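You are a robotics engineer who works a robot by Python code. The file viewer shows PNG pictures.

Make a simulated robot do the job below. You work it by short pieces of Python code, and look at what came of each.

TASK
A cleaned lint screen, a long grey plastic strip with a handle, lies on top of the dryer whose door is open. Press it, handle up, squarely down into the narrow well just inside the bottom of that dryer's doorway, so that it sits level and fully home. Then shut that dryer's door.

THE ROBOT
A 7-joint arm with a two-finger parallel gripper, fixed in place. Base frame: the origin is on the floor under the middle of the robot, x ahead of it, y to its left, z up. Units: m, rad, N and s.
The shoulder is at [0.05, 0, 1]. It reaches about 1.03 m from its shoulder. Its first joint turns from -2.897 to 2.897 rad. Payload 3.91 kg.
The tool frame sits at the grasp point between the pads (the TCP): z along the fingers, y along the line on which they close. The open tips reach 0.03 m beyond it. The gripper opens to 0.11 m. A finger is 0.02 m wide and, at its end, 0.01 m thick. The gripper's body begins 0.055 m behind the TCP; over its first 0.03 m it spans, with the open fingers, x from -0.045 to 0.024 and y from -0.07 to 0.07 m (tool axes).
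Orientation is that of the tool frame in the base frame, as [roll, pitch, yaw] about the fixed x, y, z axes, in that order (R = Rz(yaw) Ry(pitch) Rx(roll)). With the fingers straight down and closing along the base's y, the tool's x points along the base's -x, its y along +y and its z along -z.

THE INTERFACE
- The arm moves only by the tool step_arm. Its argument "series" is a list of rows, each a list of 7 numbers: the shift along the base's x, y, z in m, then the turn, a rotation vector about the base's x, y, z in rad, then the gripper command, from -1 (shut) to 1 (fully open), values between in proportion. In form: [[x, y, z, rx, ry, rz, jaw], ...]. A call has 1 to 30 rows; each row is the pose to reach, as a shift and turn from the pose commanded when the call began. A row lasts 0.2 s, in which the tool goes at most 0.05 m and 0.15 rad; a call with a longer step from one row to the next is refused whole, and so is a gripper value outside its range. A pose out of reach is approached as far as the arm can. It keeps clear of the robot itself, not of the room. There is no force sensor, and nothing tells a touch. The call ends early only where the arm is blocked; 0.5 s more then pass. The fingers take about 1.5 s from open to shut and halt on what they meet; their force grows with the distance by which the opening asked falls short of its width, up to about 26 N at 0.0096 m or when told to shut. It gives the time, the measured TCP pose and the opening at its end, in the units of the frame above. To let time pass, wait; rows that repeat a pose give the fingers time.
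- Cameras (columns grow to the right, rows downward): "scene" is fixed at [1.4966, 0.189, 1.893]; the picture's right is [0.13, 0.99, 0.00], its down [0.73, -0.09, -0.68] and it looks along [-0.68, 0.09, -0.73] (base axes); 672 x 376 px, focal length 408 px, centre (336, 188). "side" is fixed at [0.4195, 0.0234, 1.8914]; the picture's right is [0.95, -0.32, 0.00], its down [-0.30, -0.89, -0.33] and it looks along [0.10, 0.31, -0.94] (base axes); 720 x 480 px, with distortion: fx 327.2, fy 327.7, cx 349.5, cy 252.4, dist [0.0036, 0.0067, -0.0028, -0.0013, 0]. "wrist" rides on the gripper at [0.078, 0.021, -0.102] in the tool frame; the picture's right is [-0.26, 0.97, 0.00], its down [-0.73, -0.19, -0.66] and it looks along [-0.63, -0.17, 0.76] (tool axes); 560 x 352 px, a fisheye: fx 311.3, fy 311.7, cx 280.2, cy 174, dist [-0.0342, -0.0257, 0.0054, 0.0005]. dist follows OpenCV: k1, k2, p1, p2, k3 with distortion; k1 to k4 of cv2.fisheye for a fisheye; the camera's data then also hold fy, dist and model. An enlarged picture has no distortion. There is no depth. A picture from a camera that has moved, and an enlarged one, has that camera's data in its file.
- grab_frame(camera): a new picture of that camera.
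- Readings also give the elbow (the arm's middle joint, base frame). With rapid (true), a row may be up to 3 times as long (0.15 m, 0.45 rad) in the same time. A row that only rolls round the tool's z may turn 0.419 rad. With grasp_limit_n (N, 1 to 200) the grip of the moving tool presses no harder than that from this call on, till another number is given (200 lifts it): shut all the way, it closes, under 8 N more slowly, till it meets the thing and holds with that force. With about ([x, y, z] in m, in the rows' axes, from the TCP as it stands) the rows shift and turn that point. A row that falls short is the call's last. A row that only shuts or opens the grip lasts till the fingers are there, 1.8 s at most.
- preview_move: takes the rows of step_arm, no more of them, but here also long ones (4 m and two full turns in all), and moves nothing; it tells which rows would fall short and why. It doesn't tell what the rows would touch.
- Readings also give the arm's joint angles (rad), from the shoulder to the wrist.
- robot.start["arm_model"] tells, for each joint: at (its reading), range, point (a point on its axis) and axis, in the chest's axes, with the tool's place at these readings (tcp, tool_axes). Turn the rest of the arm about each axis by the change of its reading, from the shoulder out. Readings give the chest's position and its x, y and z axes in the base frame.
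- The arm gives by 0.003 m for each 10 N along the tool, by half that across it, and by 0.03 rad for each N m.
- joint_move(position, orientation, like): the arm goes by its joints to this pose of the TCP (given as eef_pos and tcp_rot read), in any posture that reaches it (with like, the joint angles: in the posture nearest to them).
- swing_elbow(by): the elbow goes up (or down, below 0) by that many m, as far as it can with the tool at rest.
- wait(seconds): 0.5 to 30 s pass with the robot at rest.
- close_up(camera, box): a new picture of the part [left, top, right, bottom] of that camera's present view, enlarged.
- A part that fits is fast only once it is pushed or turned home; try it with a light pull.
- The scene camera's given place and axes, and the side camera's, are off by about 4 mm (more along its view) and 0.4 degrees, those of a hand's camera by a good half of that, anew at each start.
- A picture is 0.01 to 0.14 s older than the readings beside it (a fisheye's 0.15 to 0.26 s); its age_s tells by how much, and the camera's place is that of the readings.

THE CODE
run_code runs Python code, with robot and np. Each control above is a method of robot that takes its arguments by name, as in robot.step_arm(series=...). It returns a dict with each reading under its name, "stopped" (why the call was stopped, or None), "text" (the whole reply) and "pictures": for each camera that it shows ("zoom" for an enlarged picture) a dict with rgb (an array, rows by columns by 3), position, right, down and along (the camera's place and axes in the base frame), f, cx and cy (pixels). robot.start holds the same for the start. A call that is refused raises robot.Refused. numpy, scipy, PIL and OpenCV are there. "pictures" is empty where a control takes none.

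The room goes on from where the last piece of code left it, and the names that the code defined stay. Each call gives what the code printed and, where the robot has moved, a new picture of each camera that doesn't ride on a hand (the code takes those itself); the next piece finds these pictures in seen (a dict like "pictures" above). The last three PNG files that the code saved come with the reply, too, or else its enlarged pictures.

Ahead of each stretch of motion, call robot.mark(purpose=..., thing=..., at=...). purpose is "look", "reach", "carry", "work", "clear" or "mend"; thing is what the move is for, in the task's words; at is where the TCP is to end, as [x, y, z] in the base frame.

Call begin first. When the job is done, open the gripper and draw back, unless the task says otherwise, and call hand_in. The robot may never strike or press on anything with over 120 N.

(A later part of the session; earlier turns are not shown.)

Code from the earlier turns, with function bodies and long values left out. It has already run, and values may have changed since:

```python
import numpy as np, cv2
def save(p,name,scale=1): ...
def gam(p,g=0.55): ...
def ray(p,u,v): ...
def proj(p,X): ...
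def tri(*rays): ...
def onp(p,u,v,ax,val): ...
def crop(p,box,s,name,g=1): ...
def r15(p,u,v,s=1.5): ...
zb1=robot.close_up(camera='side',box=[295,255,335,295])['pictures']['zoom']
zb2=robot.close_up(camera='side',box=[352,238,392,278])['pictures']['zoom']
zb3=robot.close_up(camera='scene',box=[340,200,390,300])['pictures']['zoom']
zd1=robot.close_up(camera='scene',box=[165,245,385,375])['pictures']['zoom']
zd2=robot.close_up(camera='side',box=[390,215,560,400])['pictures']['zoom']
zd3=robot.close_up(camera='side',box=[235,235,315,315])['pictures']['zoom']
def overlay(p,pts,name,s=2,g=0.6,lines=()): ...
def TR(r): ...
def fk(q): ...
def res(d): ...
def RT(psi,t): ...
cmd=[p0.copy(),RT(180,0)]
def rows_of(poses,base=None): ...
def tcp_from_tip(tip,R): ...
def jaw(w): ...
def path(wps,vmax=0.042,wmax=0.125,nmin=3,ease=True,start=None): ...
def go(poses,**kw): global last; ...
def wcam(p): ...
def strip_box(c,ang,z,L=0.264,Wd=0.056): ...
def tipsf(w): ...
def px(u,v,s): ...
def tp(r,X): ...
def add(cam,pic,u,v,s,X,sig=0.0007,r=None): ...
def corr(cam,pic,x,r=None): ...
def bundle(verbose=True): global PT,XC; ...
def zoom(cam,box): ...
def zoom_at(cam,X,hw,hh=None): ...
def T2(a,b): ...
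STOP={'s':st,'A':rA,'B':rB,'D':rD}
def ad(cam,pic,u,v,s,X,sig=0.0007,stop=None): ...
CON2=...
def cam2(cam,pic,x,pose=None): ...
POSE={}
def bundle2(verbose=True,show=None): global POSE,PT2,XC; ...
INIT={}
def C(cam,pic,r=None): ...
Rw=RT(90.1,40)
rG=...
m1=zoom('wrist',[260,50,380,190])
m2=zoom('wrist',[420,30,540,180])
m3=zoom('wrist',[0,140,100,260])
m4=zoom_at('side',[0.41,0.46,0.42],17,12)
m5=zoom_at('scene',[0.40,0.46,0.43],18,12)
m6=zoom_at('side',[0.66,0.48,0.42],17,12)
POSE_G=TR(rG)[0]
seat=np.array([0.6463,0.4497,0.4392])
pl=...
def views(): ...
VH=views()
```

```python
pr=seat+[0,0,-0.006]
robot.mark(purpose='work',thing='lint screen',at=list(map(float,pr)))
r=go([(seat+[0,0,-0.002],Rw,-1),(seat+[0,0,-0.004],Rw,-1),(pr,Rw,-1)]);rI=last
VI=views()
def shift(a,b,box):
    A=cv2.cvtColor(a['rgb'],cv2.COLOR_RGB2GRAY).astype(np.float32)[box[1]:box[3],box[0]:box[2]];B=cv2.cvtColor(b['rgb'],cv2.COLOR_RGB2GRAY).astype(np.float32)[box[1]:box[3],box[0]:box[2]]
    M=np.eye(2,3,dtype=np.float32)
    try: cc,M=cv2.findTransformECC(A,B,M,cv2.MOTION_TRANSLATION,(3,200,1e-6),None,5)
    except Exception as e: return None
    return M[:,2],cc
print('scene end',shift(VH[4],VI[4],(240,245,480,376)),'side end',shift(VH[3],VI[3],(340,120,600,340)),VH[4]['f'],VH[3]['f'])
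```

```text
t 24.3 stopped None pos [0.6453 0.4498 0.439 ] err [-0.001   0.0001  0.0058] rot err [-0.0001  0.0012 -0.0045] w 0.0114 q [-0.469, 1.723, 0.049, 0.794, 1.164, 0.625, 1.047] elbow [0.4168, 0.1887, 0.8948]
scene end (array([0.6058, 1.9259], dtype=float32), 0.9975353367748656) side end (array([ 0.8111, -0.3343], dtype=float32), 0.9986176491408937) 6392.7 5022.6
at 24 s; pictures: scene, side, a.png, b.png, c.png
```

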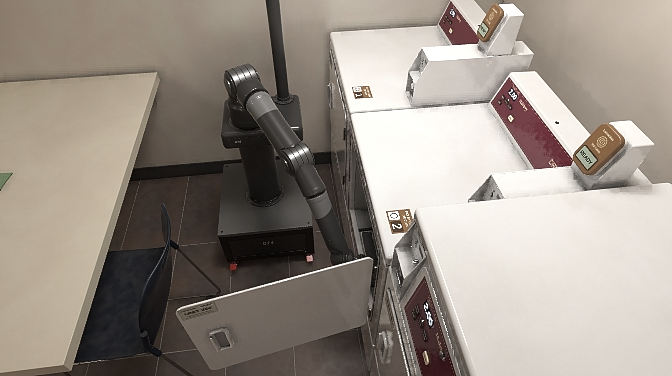

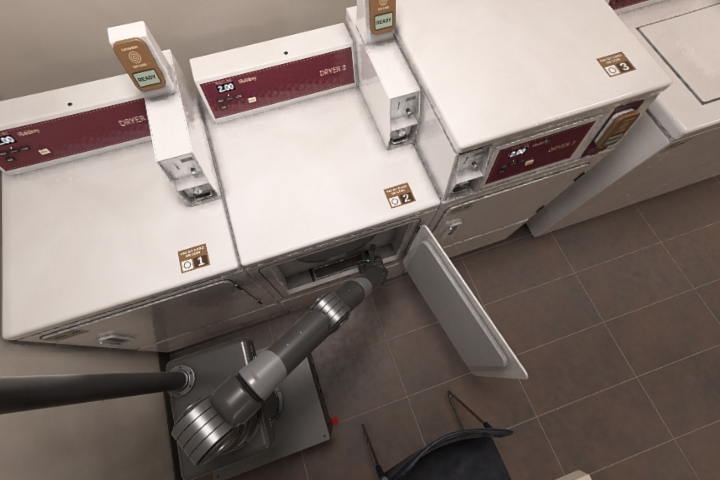

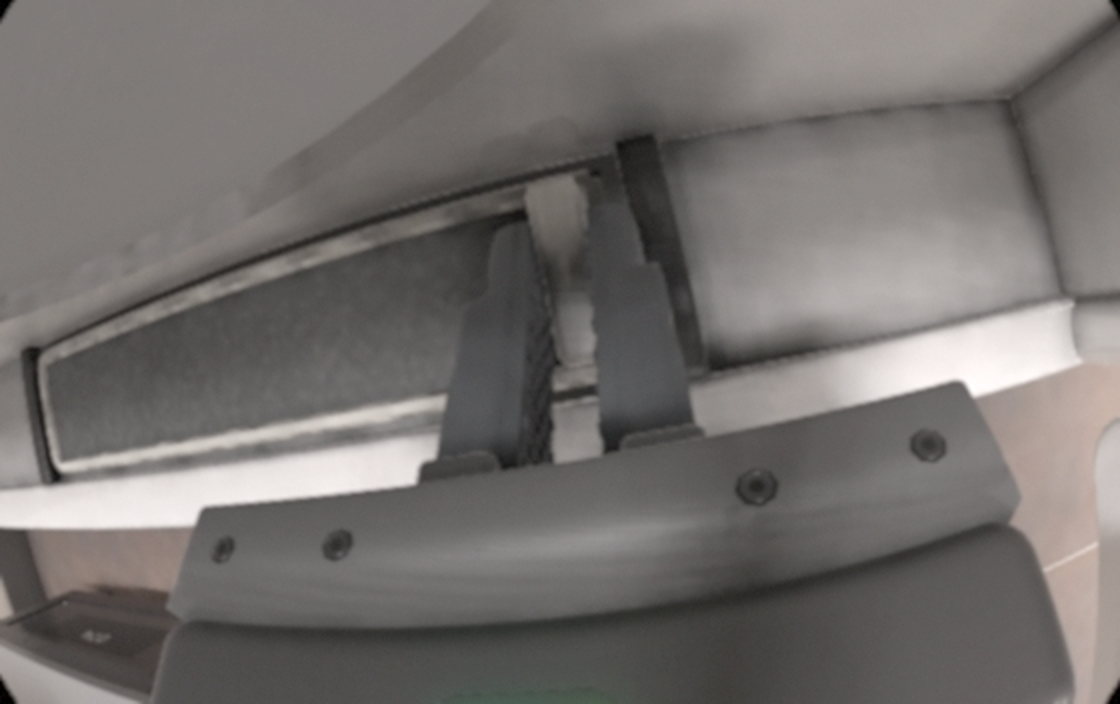

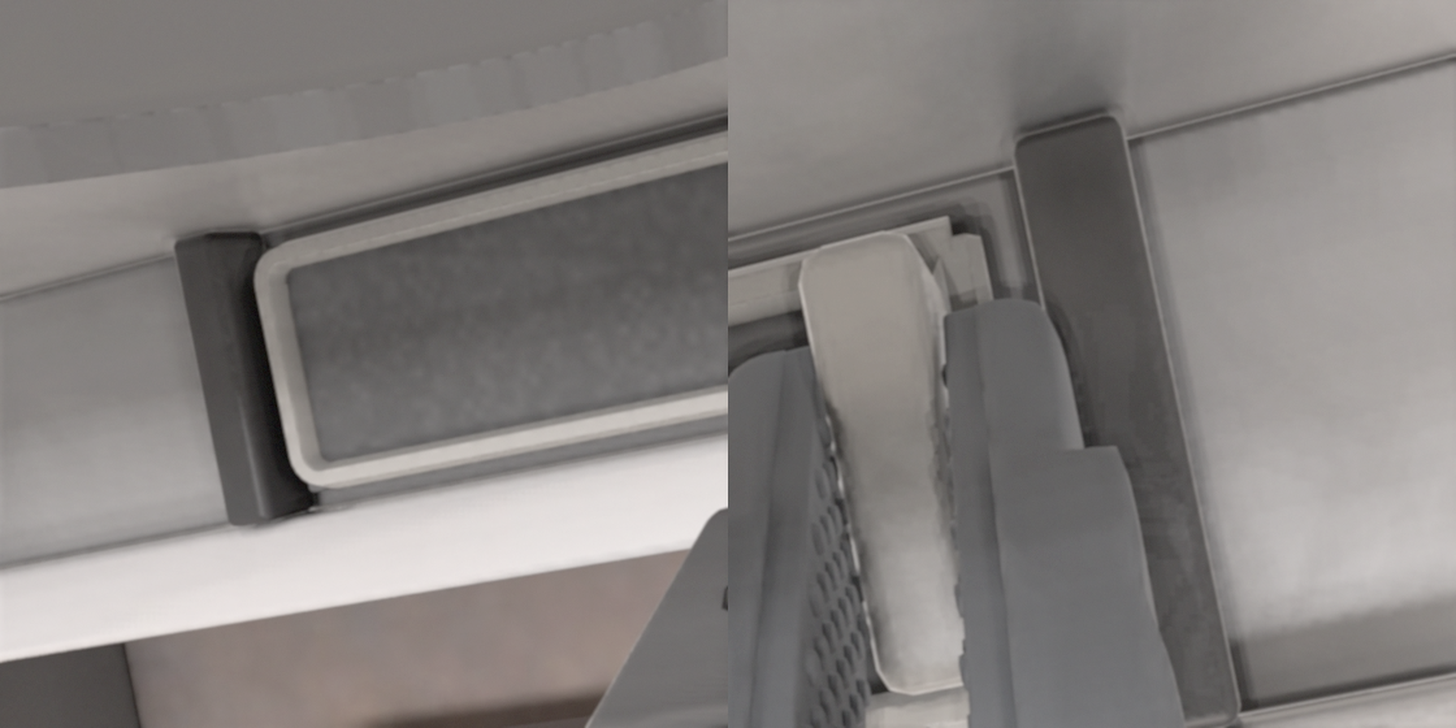

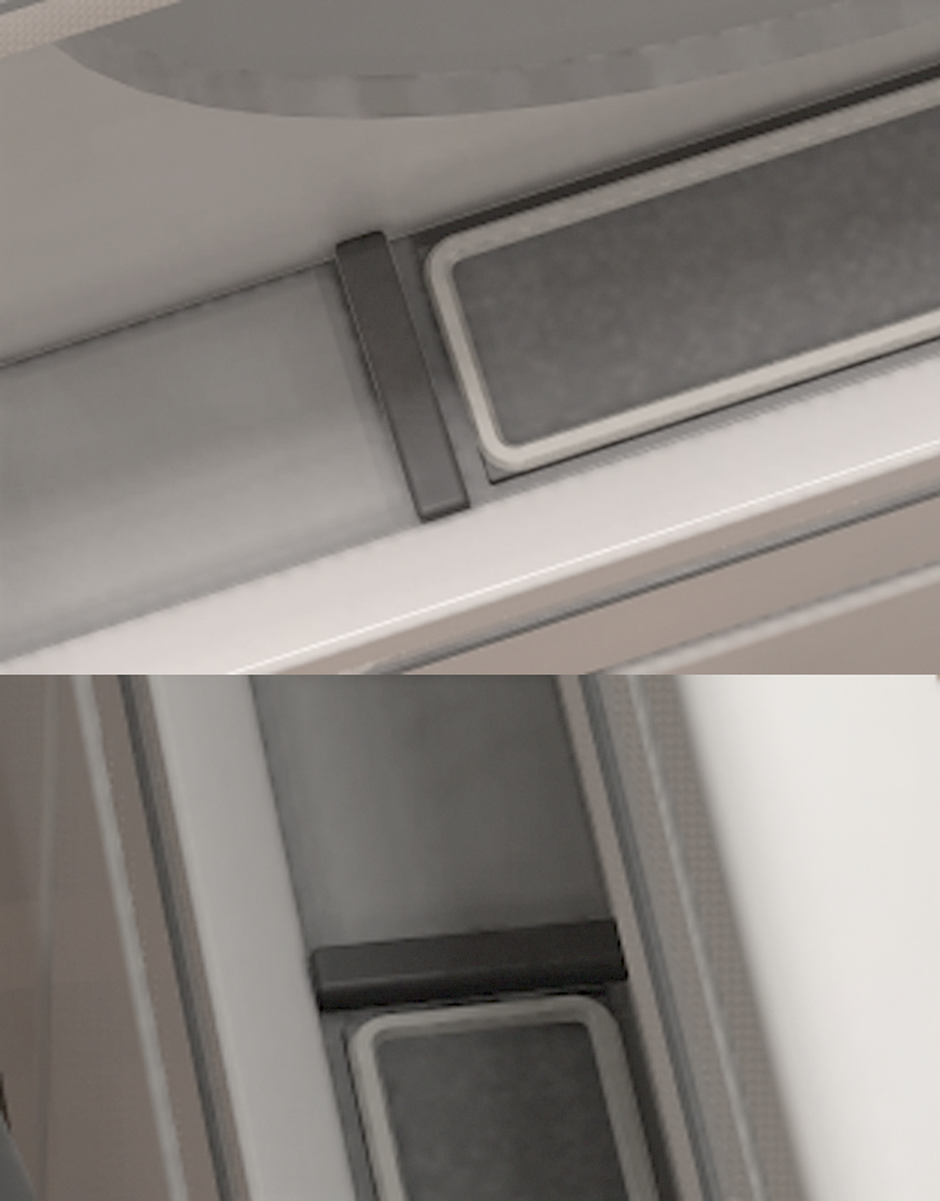

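```python
print(VI[2]['f'],VI[1]['f'])
print('wrist left bar',shift(VH[2],VI[2],(110,160,190,420)),'wrist right bar',shift(VH[1],VI[1],(200,70,400,220)))
save(gam(VI[3],.5),'a.png',1.8);save(gam(VI[4],.5),'b.png',2);save(gam(VI[2],.5),'c.png',2)
```

```text
697.5 1129.2
wrist left bar (array([-10.8941,   2.931 ], dtype=float32), 0.9964235857067251) wrist right bar (array([-1.3644, -2.2626], dtype=float32), 0.9918921115436218)
at 24 s; pictures: a.png, b.png, c.png
```

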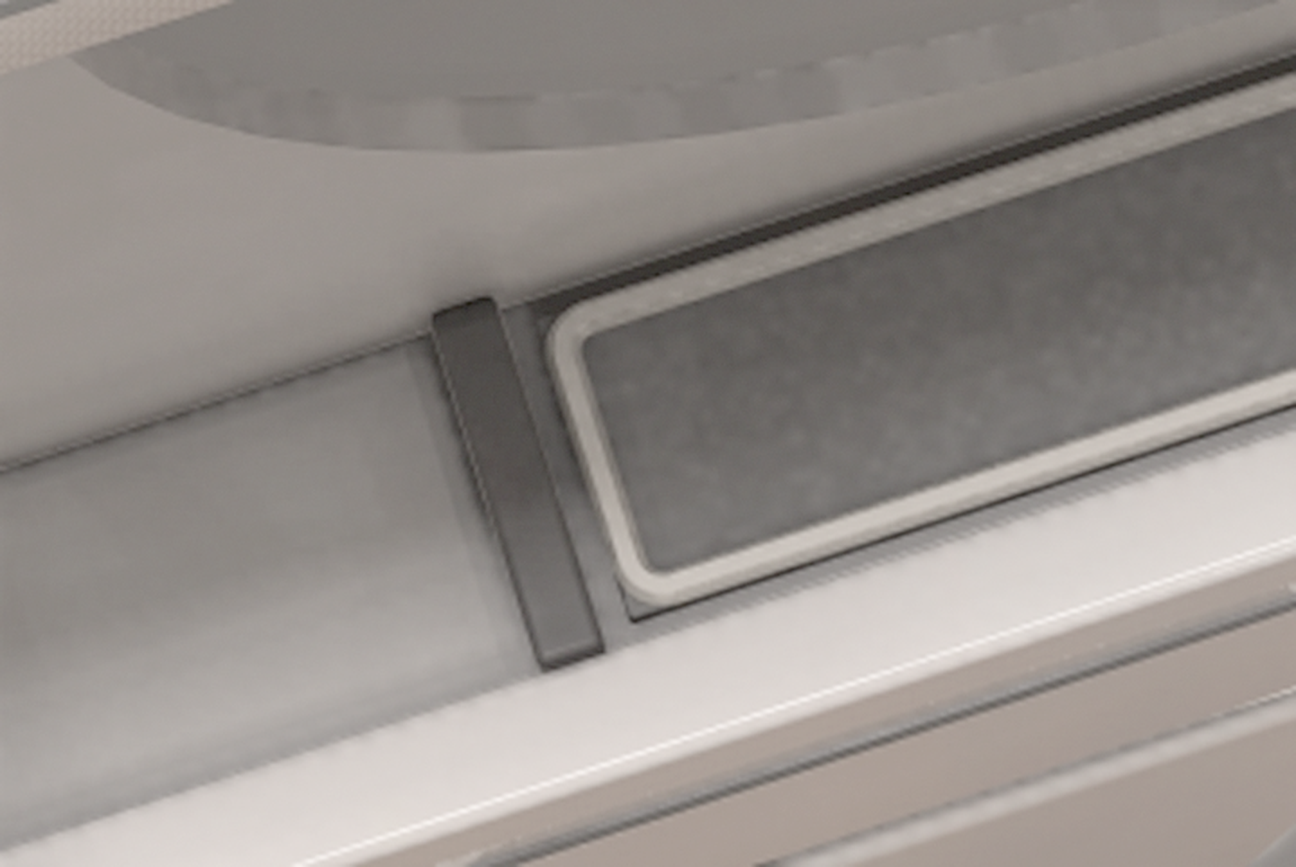

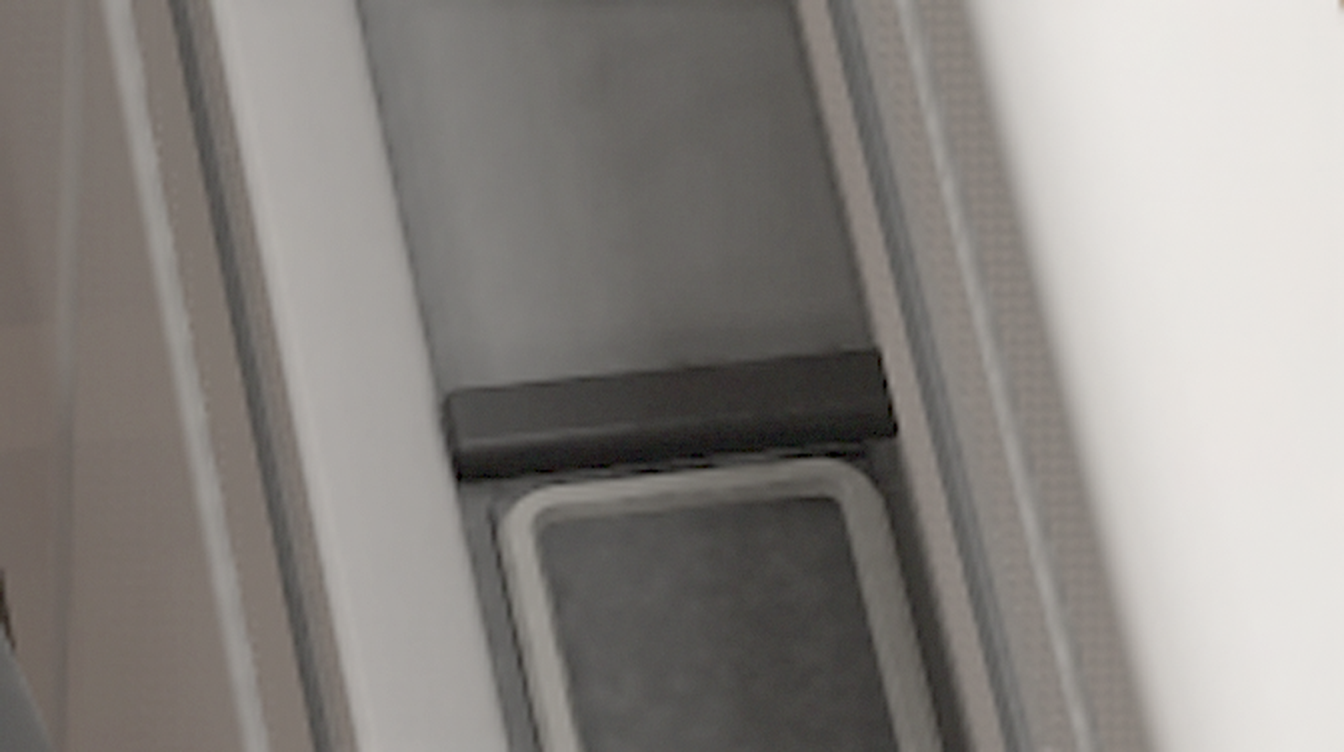

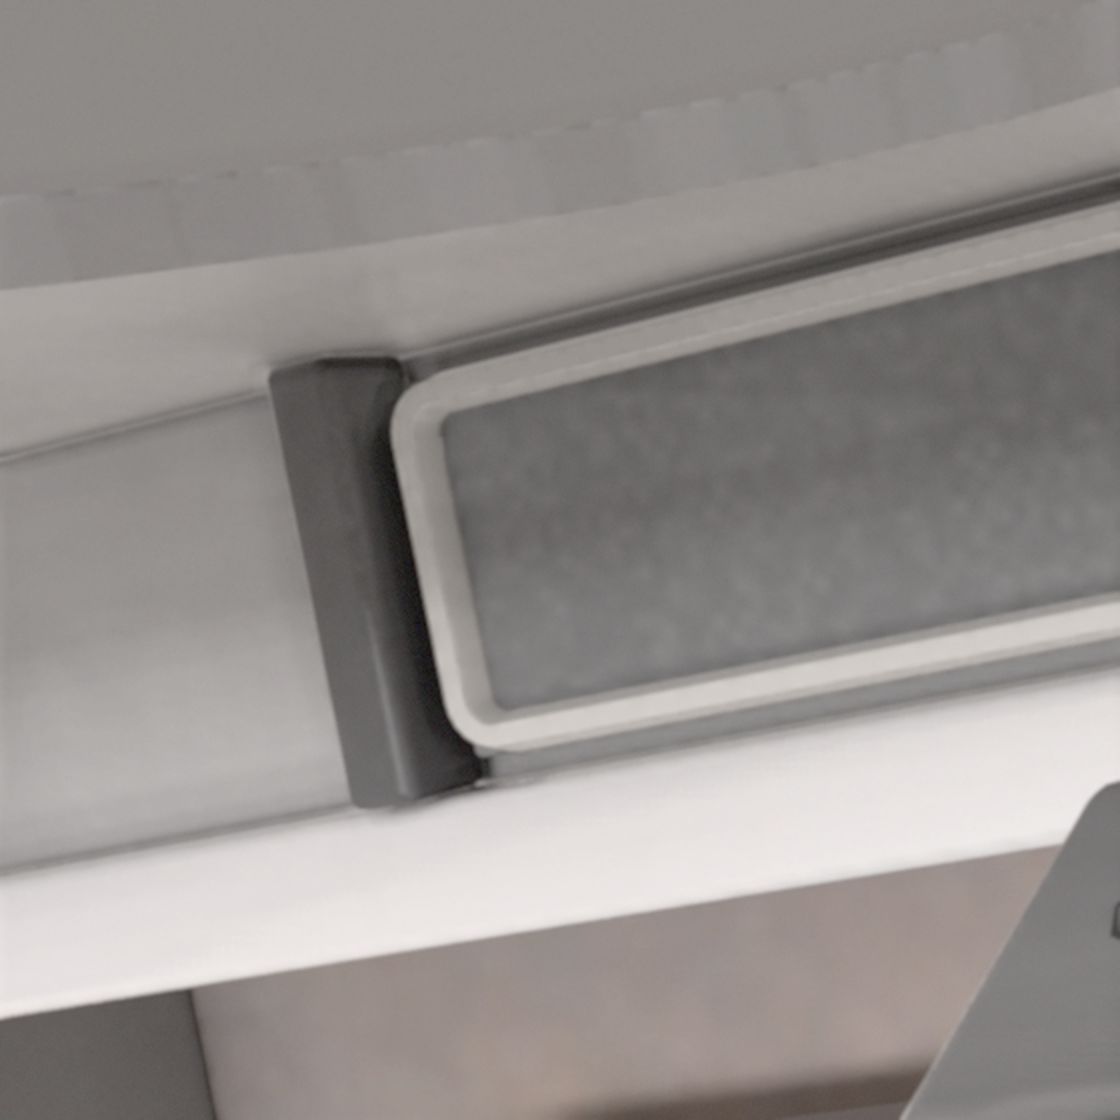

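```python
cs,cc=C('side',VI[3]),C('scene',VI[4])
print('sF',tri(ray(cs,*px(631,617,1.8)),ray(cc,*px(493,488,2))))
print('rim inner F',tri(ray(cs,*px(652,572,1.8)),ray(cc,*px(538,522,2))))
print('bar FR top',tri(ray(cs,*px(602,643,1.8)),ray(cc,*px(453,443,2))),'bar FL top',tri(ray(cs,*px(541,659,1.8)),ray(cc,*px(446,394,2))))
up=seat+[0,0,0.002]
robot.mark(purpose='work',thing='lint screen',at=list(map(float,up)))
r=go([(seat+[0,0,-0.002],Rw,-1),(up,Rw,-1)]);rJ=last
import time;time.sleep(0.4)
VJ=views()
print('scene end',shift(VI[4],VJ[4],(240,245,480,376)),'wrist left bar',shift(VI[2],VJ[2],(110,160,190,420)),'wrist right bar',shift(VI[1],VJ[1],(200,70,400,220)))
```

```text
sF (array([0.3978, 0.4351, 0.4045]), [0.0004, 0.0004])
rim inner F (array([0.4035, 0.4412, 0.4032]), [0.0001, 0.0001])
bar FR top (array([0.392 , 0.4305, 0.4087]), [0.0002, 0.0002]) bar FL top (array([0.3815, 0.4315, 0.4066]), [0.0004, 0.0004])
t 25.0 stopped None pos [0.6447 0.4506 0.4397] err [-0.0016  0.0009 -0.0015] rot err [-0.0001  0.0028 -0.0052] w 0.0114 q [-0.468, 1.714, 0.054, 0.808, 1.164, 0.62, 1.042] elbow [0.4136, 0.1883, 0.8977]
scene end (array([-0.0554, -5.8357], dtype=float32), 0.9895228410360616) wrist left bar (array([ 6.1423, -1.2774], dtype=float32), 0.9980125549745672) wrist right bar (array([ 8.8593, -0.7594], dtype=float32), 0.9831713391378525)
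at 25 s; pictures: scene, side, a.png, b.png, c.png
```

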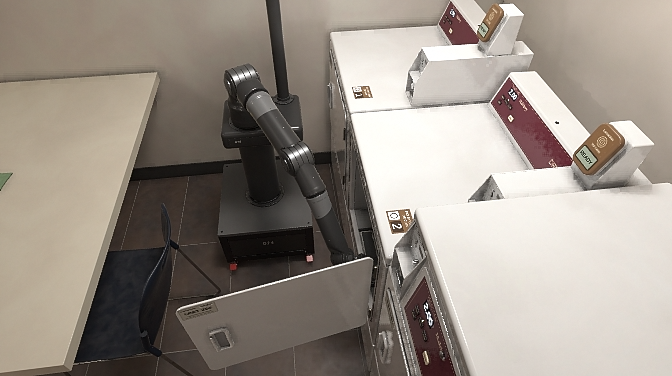

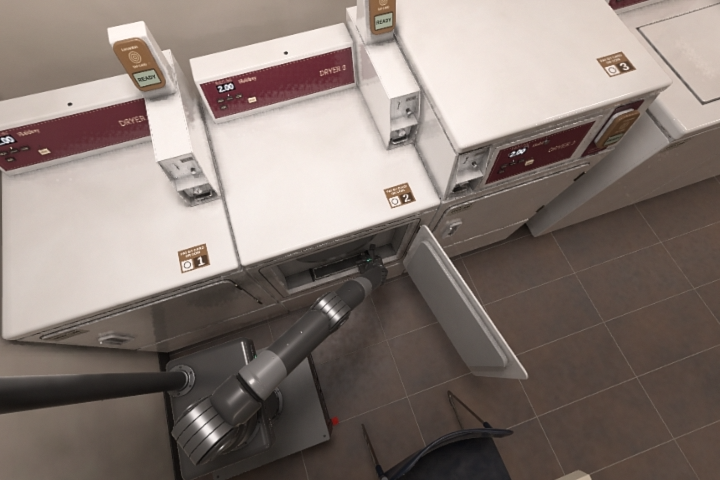

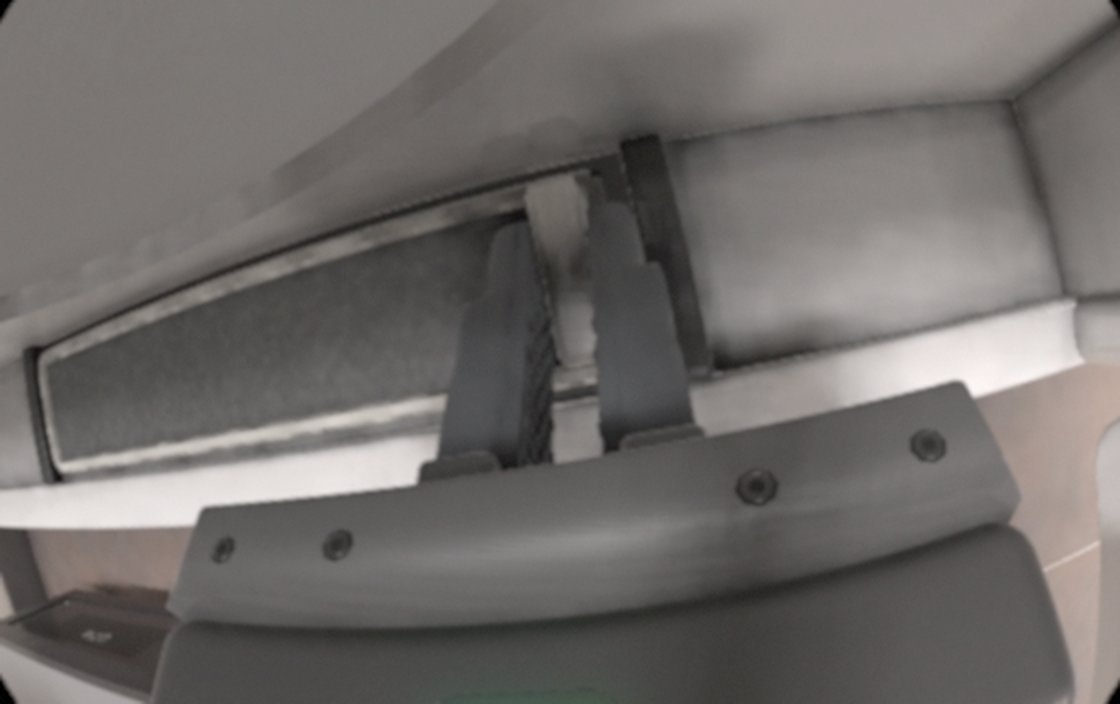

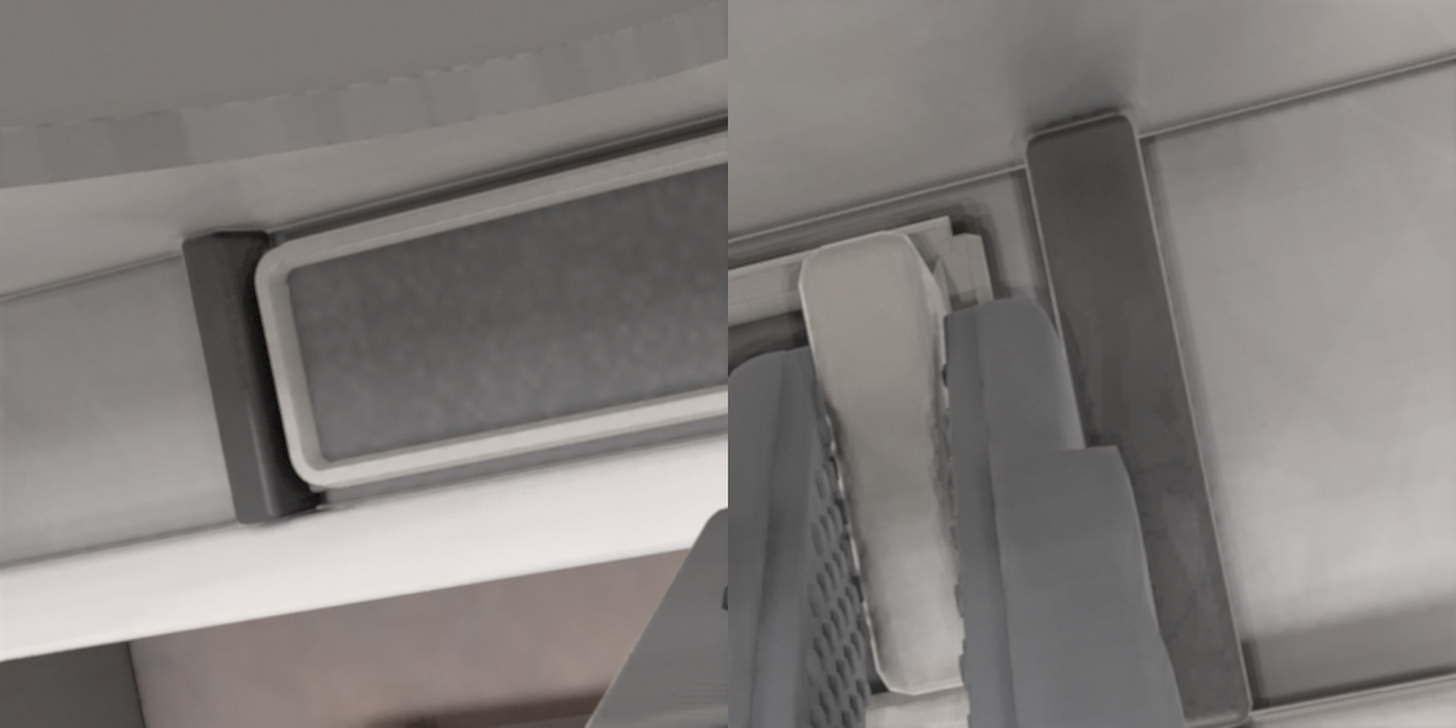

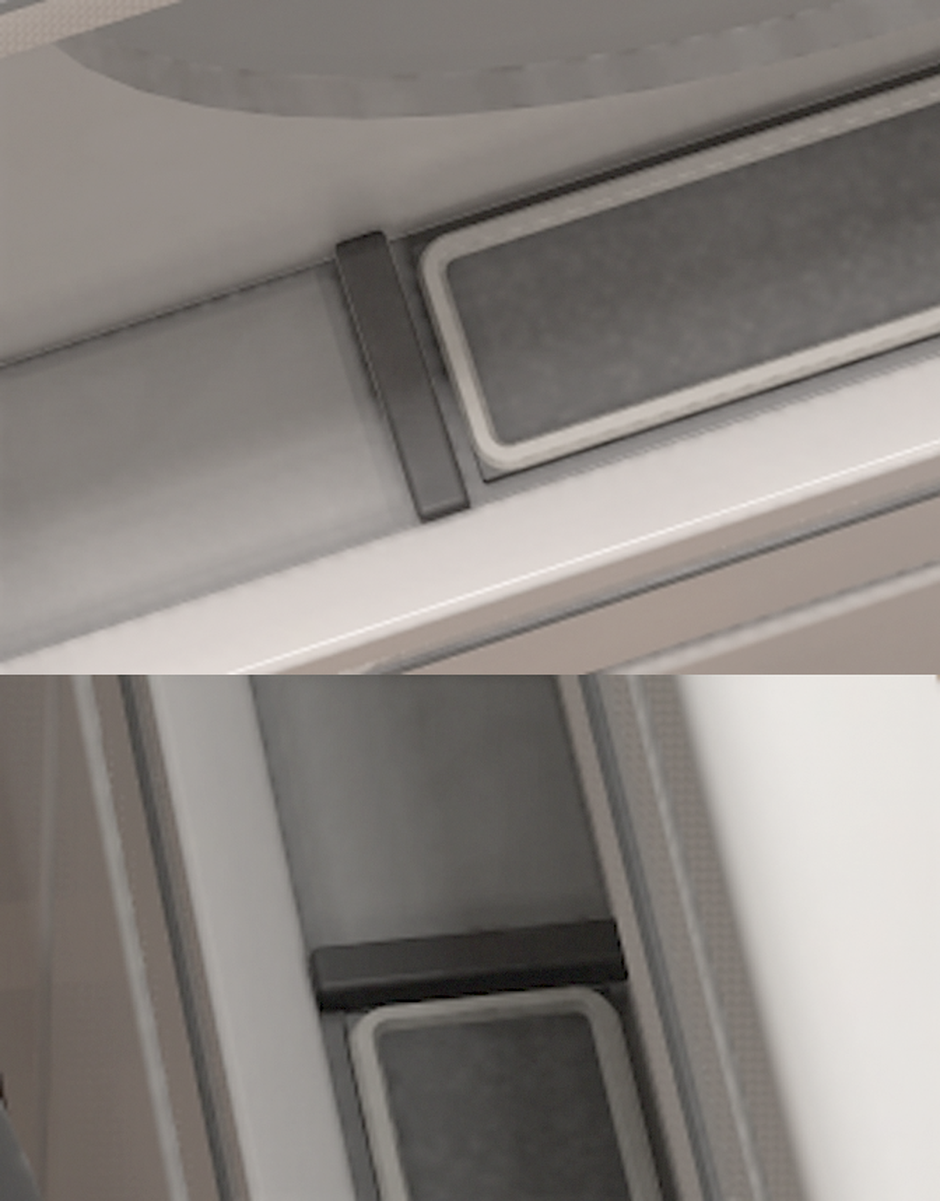

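```python
s1=seat+[0.001,0,0]
robot.mark(purpose='work',thing='lint screen',at=list(map(float,s1+[0,0,-0.001])))
r=go([(s1+[0,0,-0.001],Rw,-1),(s1+[0,0,-0.005],Rw,-1),(s1+[0,0,-0.009],Rw,-1)])
r=go([(s1+[0,0,-0.005],Rw,-1),(s1+[0,0,-0.0012],Rw,-1)])
time.sleep(0.3)
VK=views()
print('scene end',shift(VI[4],VK[4],(240,245,480,376)),'side end',shift(VI[3],VK[3],(340,120,600,340)),'wrist left bar',shift(VI[2],VK[2],(110,160,190,420)),'wrist right bar',shift(VI[1],VK[1],(200,70,400,220)))
```

```text
t 25.9 stopped None pos [0.6463 0.4507 0.4395] err [-0.001   0.001   0.0093] rot err [0.0019 0.005  0.0037] w 0.0114 q [-0.469, 1.728, 0.047, 0.782, 1.155, 0.634, 1.056] elbow [0.4153, 0.1875, 0.8931]
t 26.5 stopped None pos [0.6462 0.4507 0.4397] err [-0.0011  0.001   0.0017] rot err [0.0029 0.0043 0.0021] w 0.0114 q [-0.469, 1.726, 0.047, 0.785, 1.154, 0.634, 1.056] elbow [0.4119, 0.1864, 0.8962]
scene end (array([-3.4487,  0.6247], dtype=float32), 0.9522343584158346) side end (array([1.8405, 3.2026], dtype=float32), 0.9899831532876552) wrist left bar (array([ 3.3293, -6.5876], dtype=float32), 0.9967512059702655) wrist right bar (array([1.1157, 2.2281], dtype=float32), 0.9911276414125745)
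at 26 s; pictures: scene, side, a.png, b.png, c.png
```

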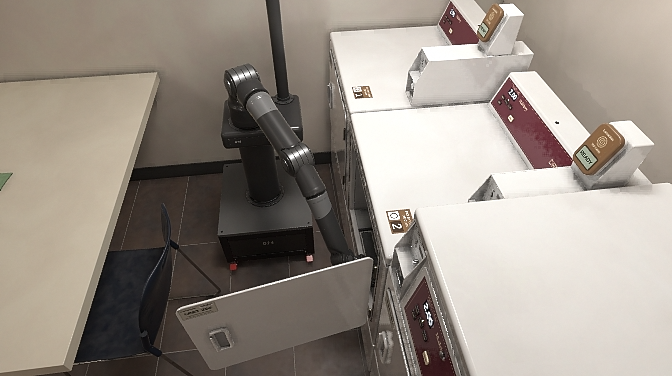

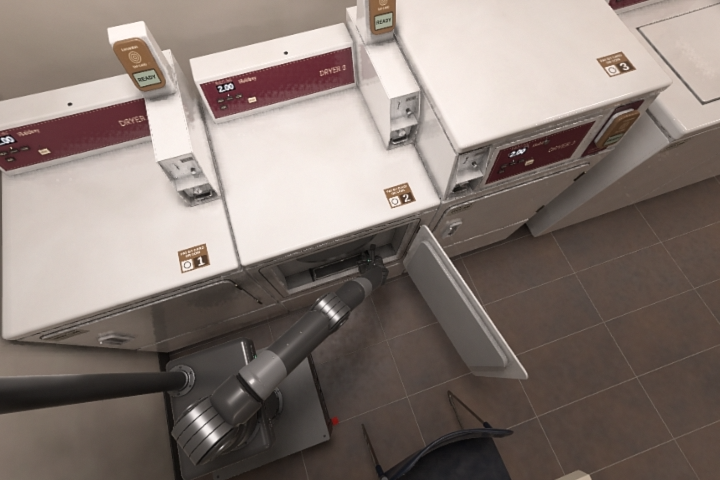

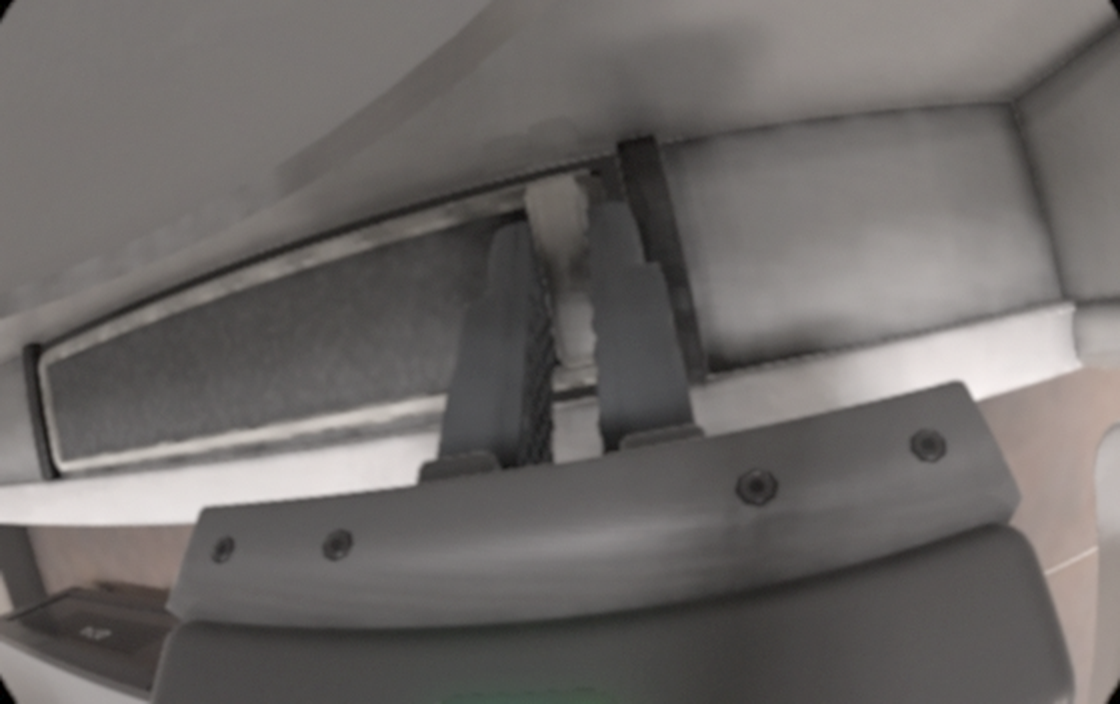

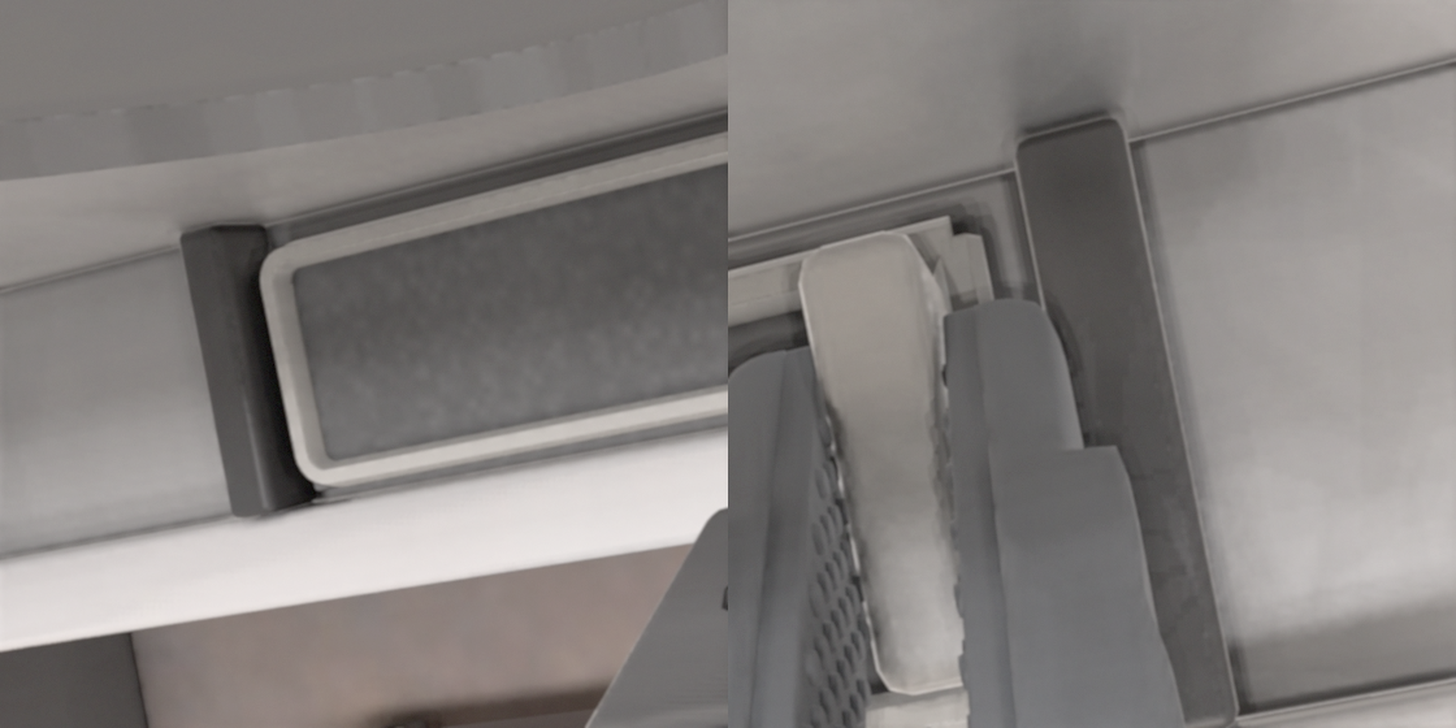

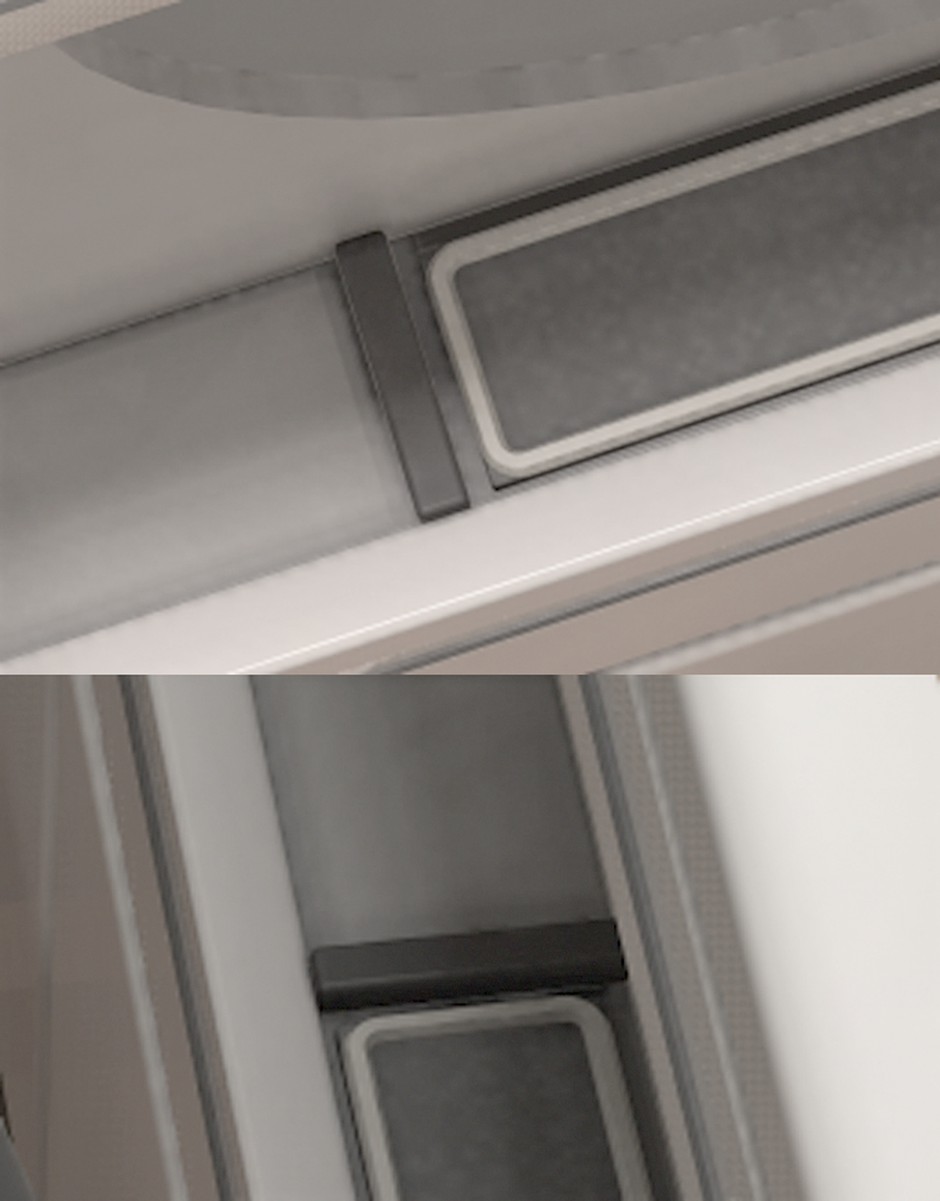

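```python
q1=zoom('scene',[168,295,218,330]);q2=zoom('side',[495,345,540,390])
save(gam(q1,.7),'a.png',2);save(gam(q2,.7),'b.png',1.5)
cd1,cd2=C('scene',zd1),C('side',zd2)
print('free top corner',tri(ray(cd1,*px(108,372,2)),ray(cd2,*px(746,632,1.5))))
print('hinge-side top corner',tri(ray(cd1,*px(1222,74,2)),ray(cd2,*px(341,40,1.5))))
print('free bottom corner',tri(ray(cd1,*px(305,716,2)),ray(cd2,*px(535,626,1.5))))
q3=zoom('scene',[200,90,330,275]);save(gam(q3,.6),'c.png',2)
```

```text
free top corner (array([ 0.917 , -0.177 ,  0.8435]), [0.0003, 0.0003])
hinge-side top corner (array([0.8183, 0.3783, 0.8416]), [0.0007, 0.0007])
free bottom corner (array([ 0.9165, -0.1848,  0.3901]), [0.0008, 0.0008])
at 26 s; pictures: a.png, b.png, c.png
```

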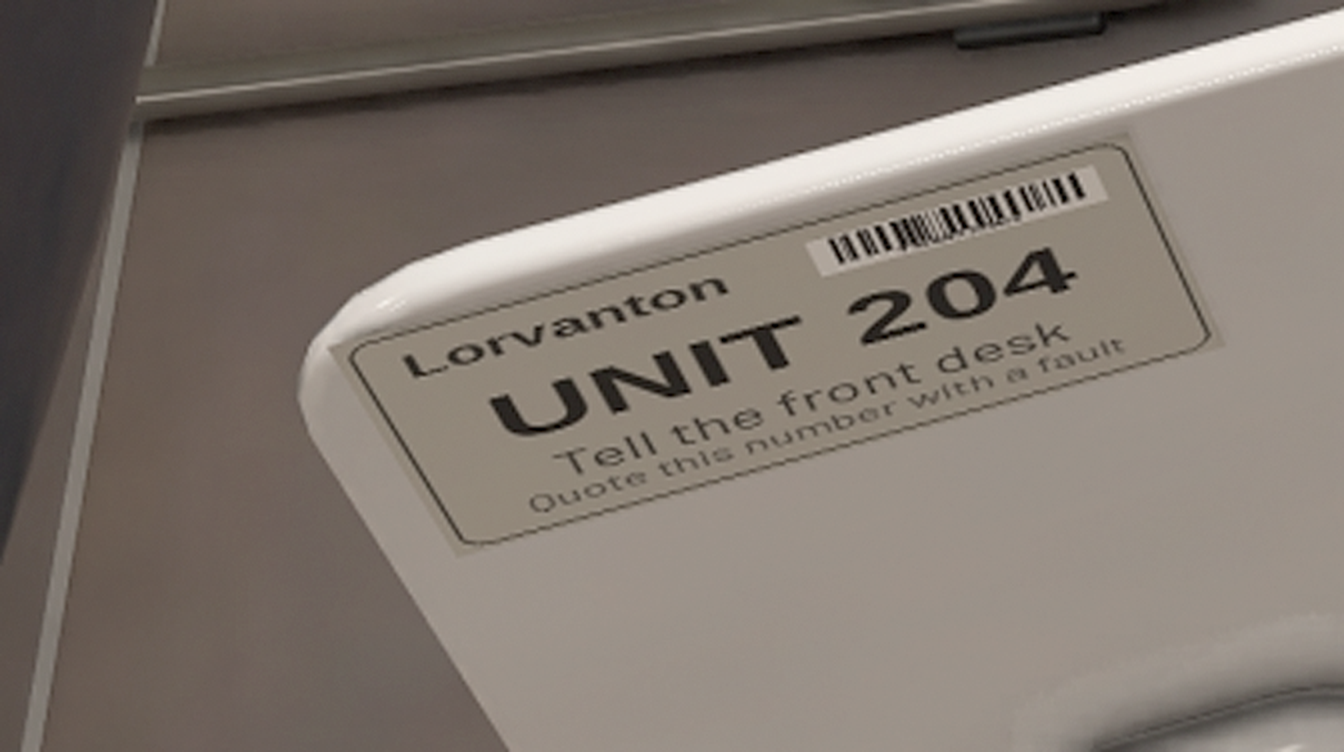

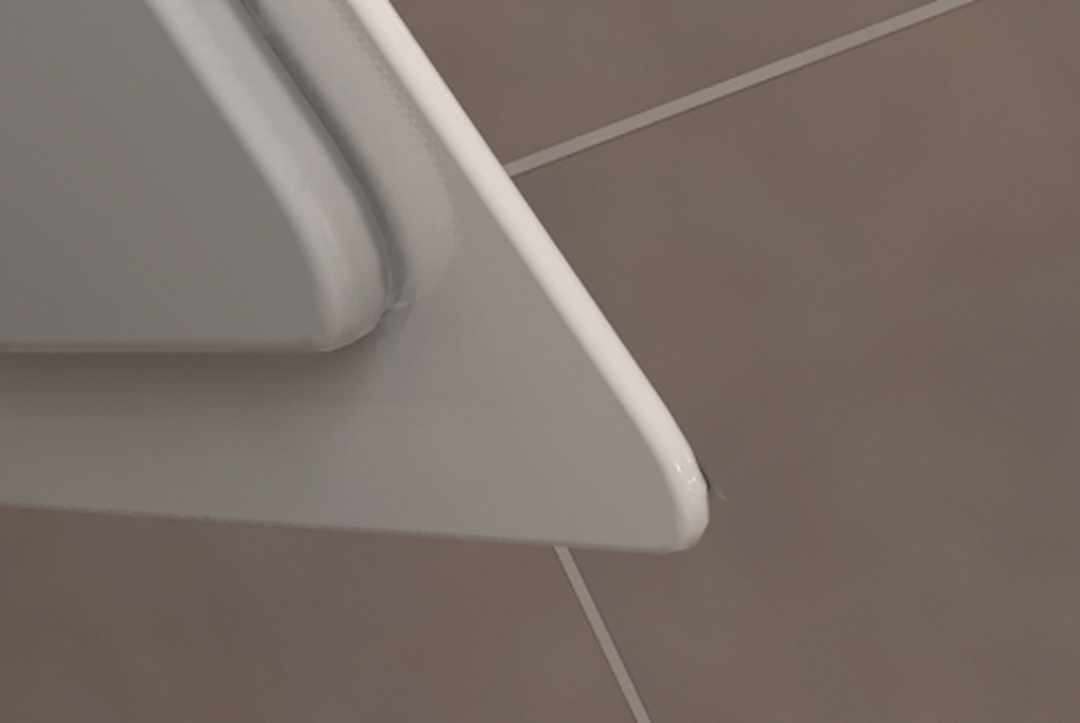

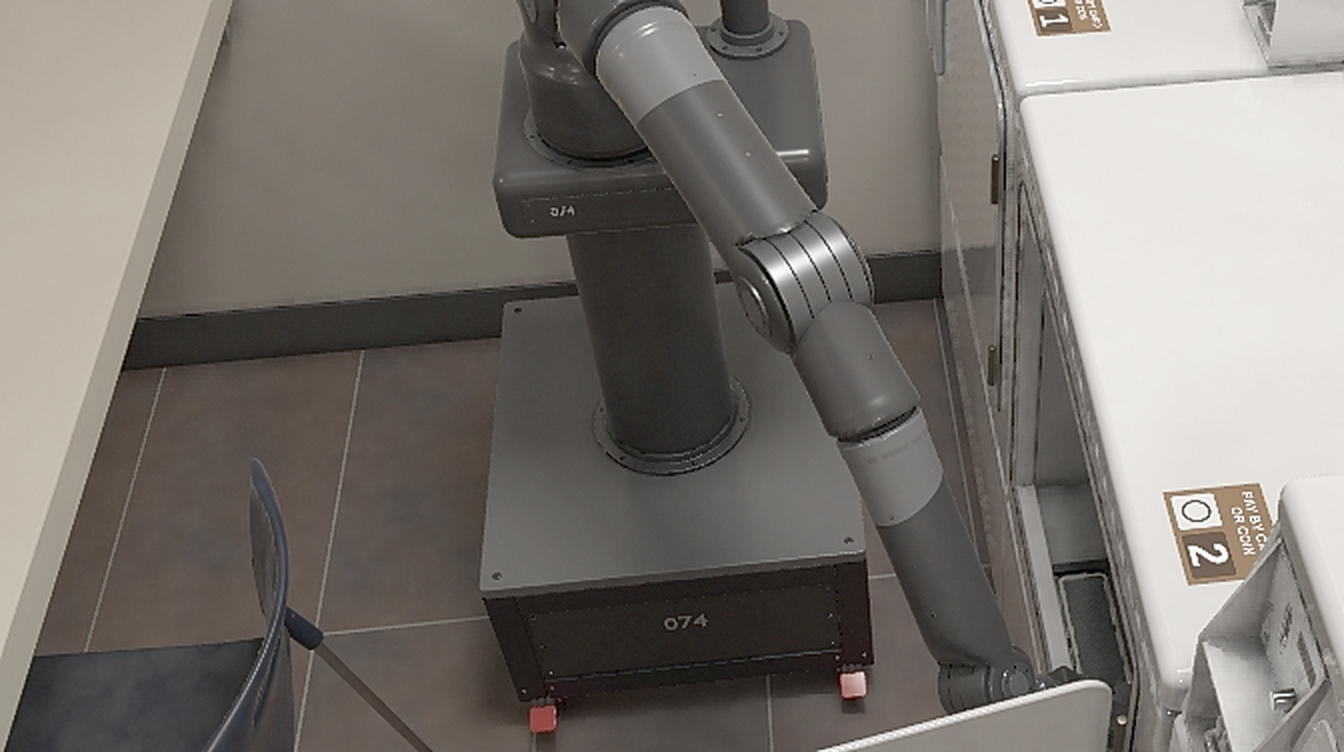

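```python
s0=cmd[0].copy()
out=np.array([0.65,0.30,0.60])
robot.mark(purpose='clear',thing='lint screen',at=list(map(float,out)))
r=go([(s0,Rw,jaw(0.036))]+path([(s0+[0,-0.022,0.035],Rw,jaw(0.036)),(out,RT(90,36),jaw(0.03))],start=(s0,Rw,jaw(0.036)),vmax=0.04))
u1=zoom_at('side',[0.53,0.46,0.41],42);u2=zoom_at('scene',[0.5,0.46,0.41],40,35);u3=robot.grab_frame(camera='wrist')['pictures']['wrist']
save(gam(u1,.55),'a.png',1.8);save(gam(u2,.6),'b.png',2);save(gam(u3,.7),'c.png',2)
```

```text
t 33.6 stopped None pos [0.6489 0.3034 0.5991] err [-0.0011  0.0034 -0.0009] rot err [ 0.0037  0.0037 -0.0031] w 0.03 q [-0.269, 1.229, 0.037, 1.442, 1.166, 0.625, 0.824] elbow [0.4422, 0.1086, 1.1045]
at 34 s; pictures: scene, side, a.png, b.png, c.png
```

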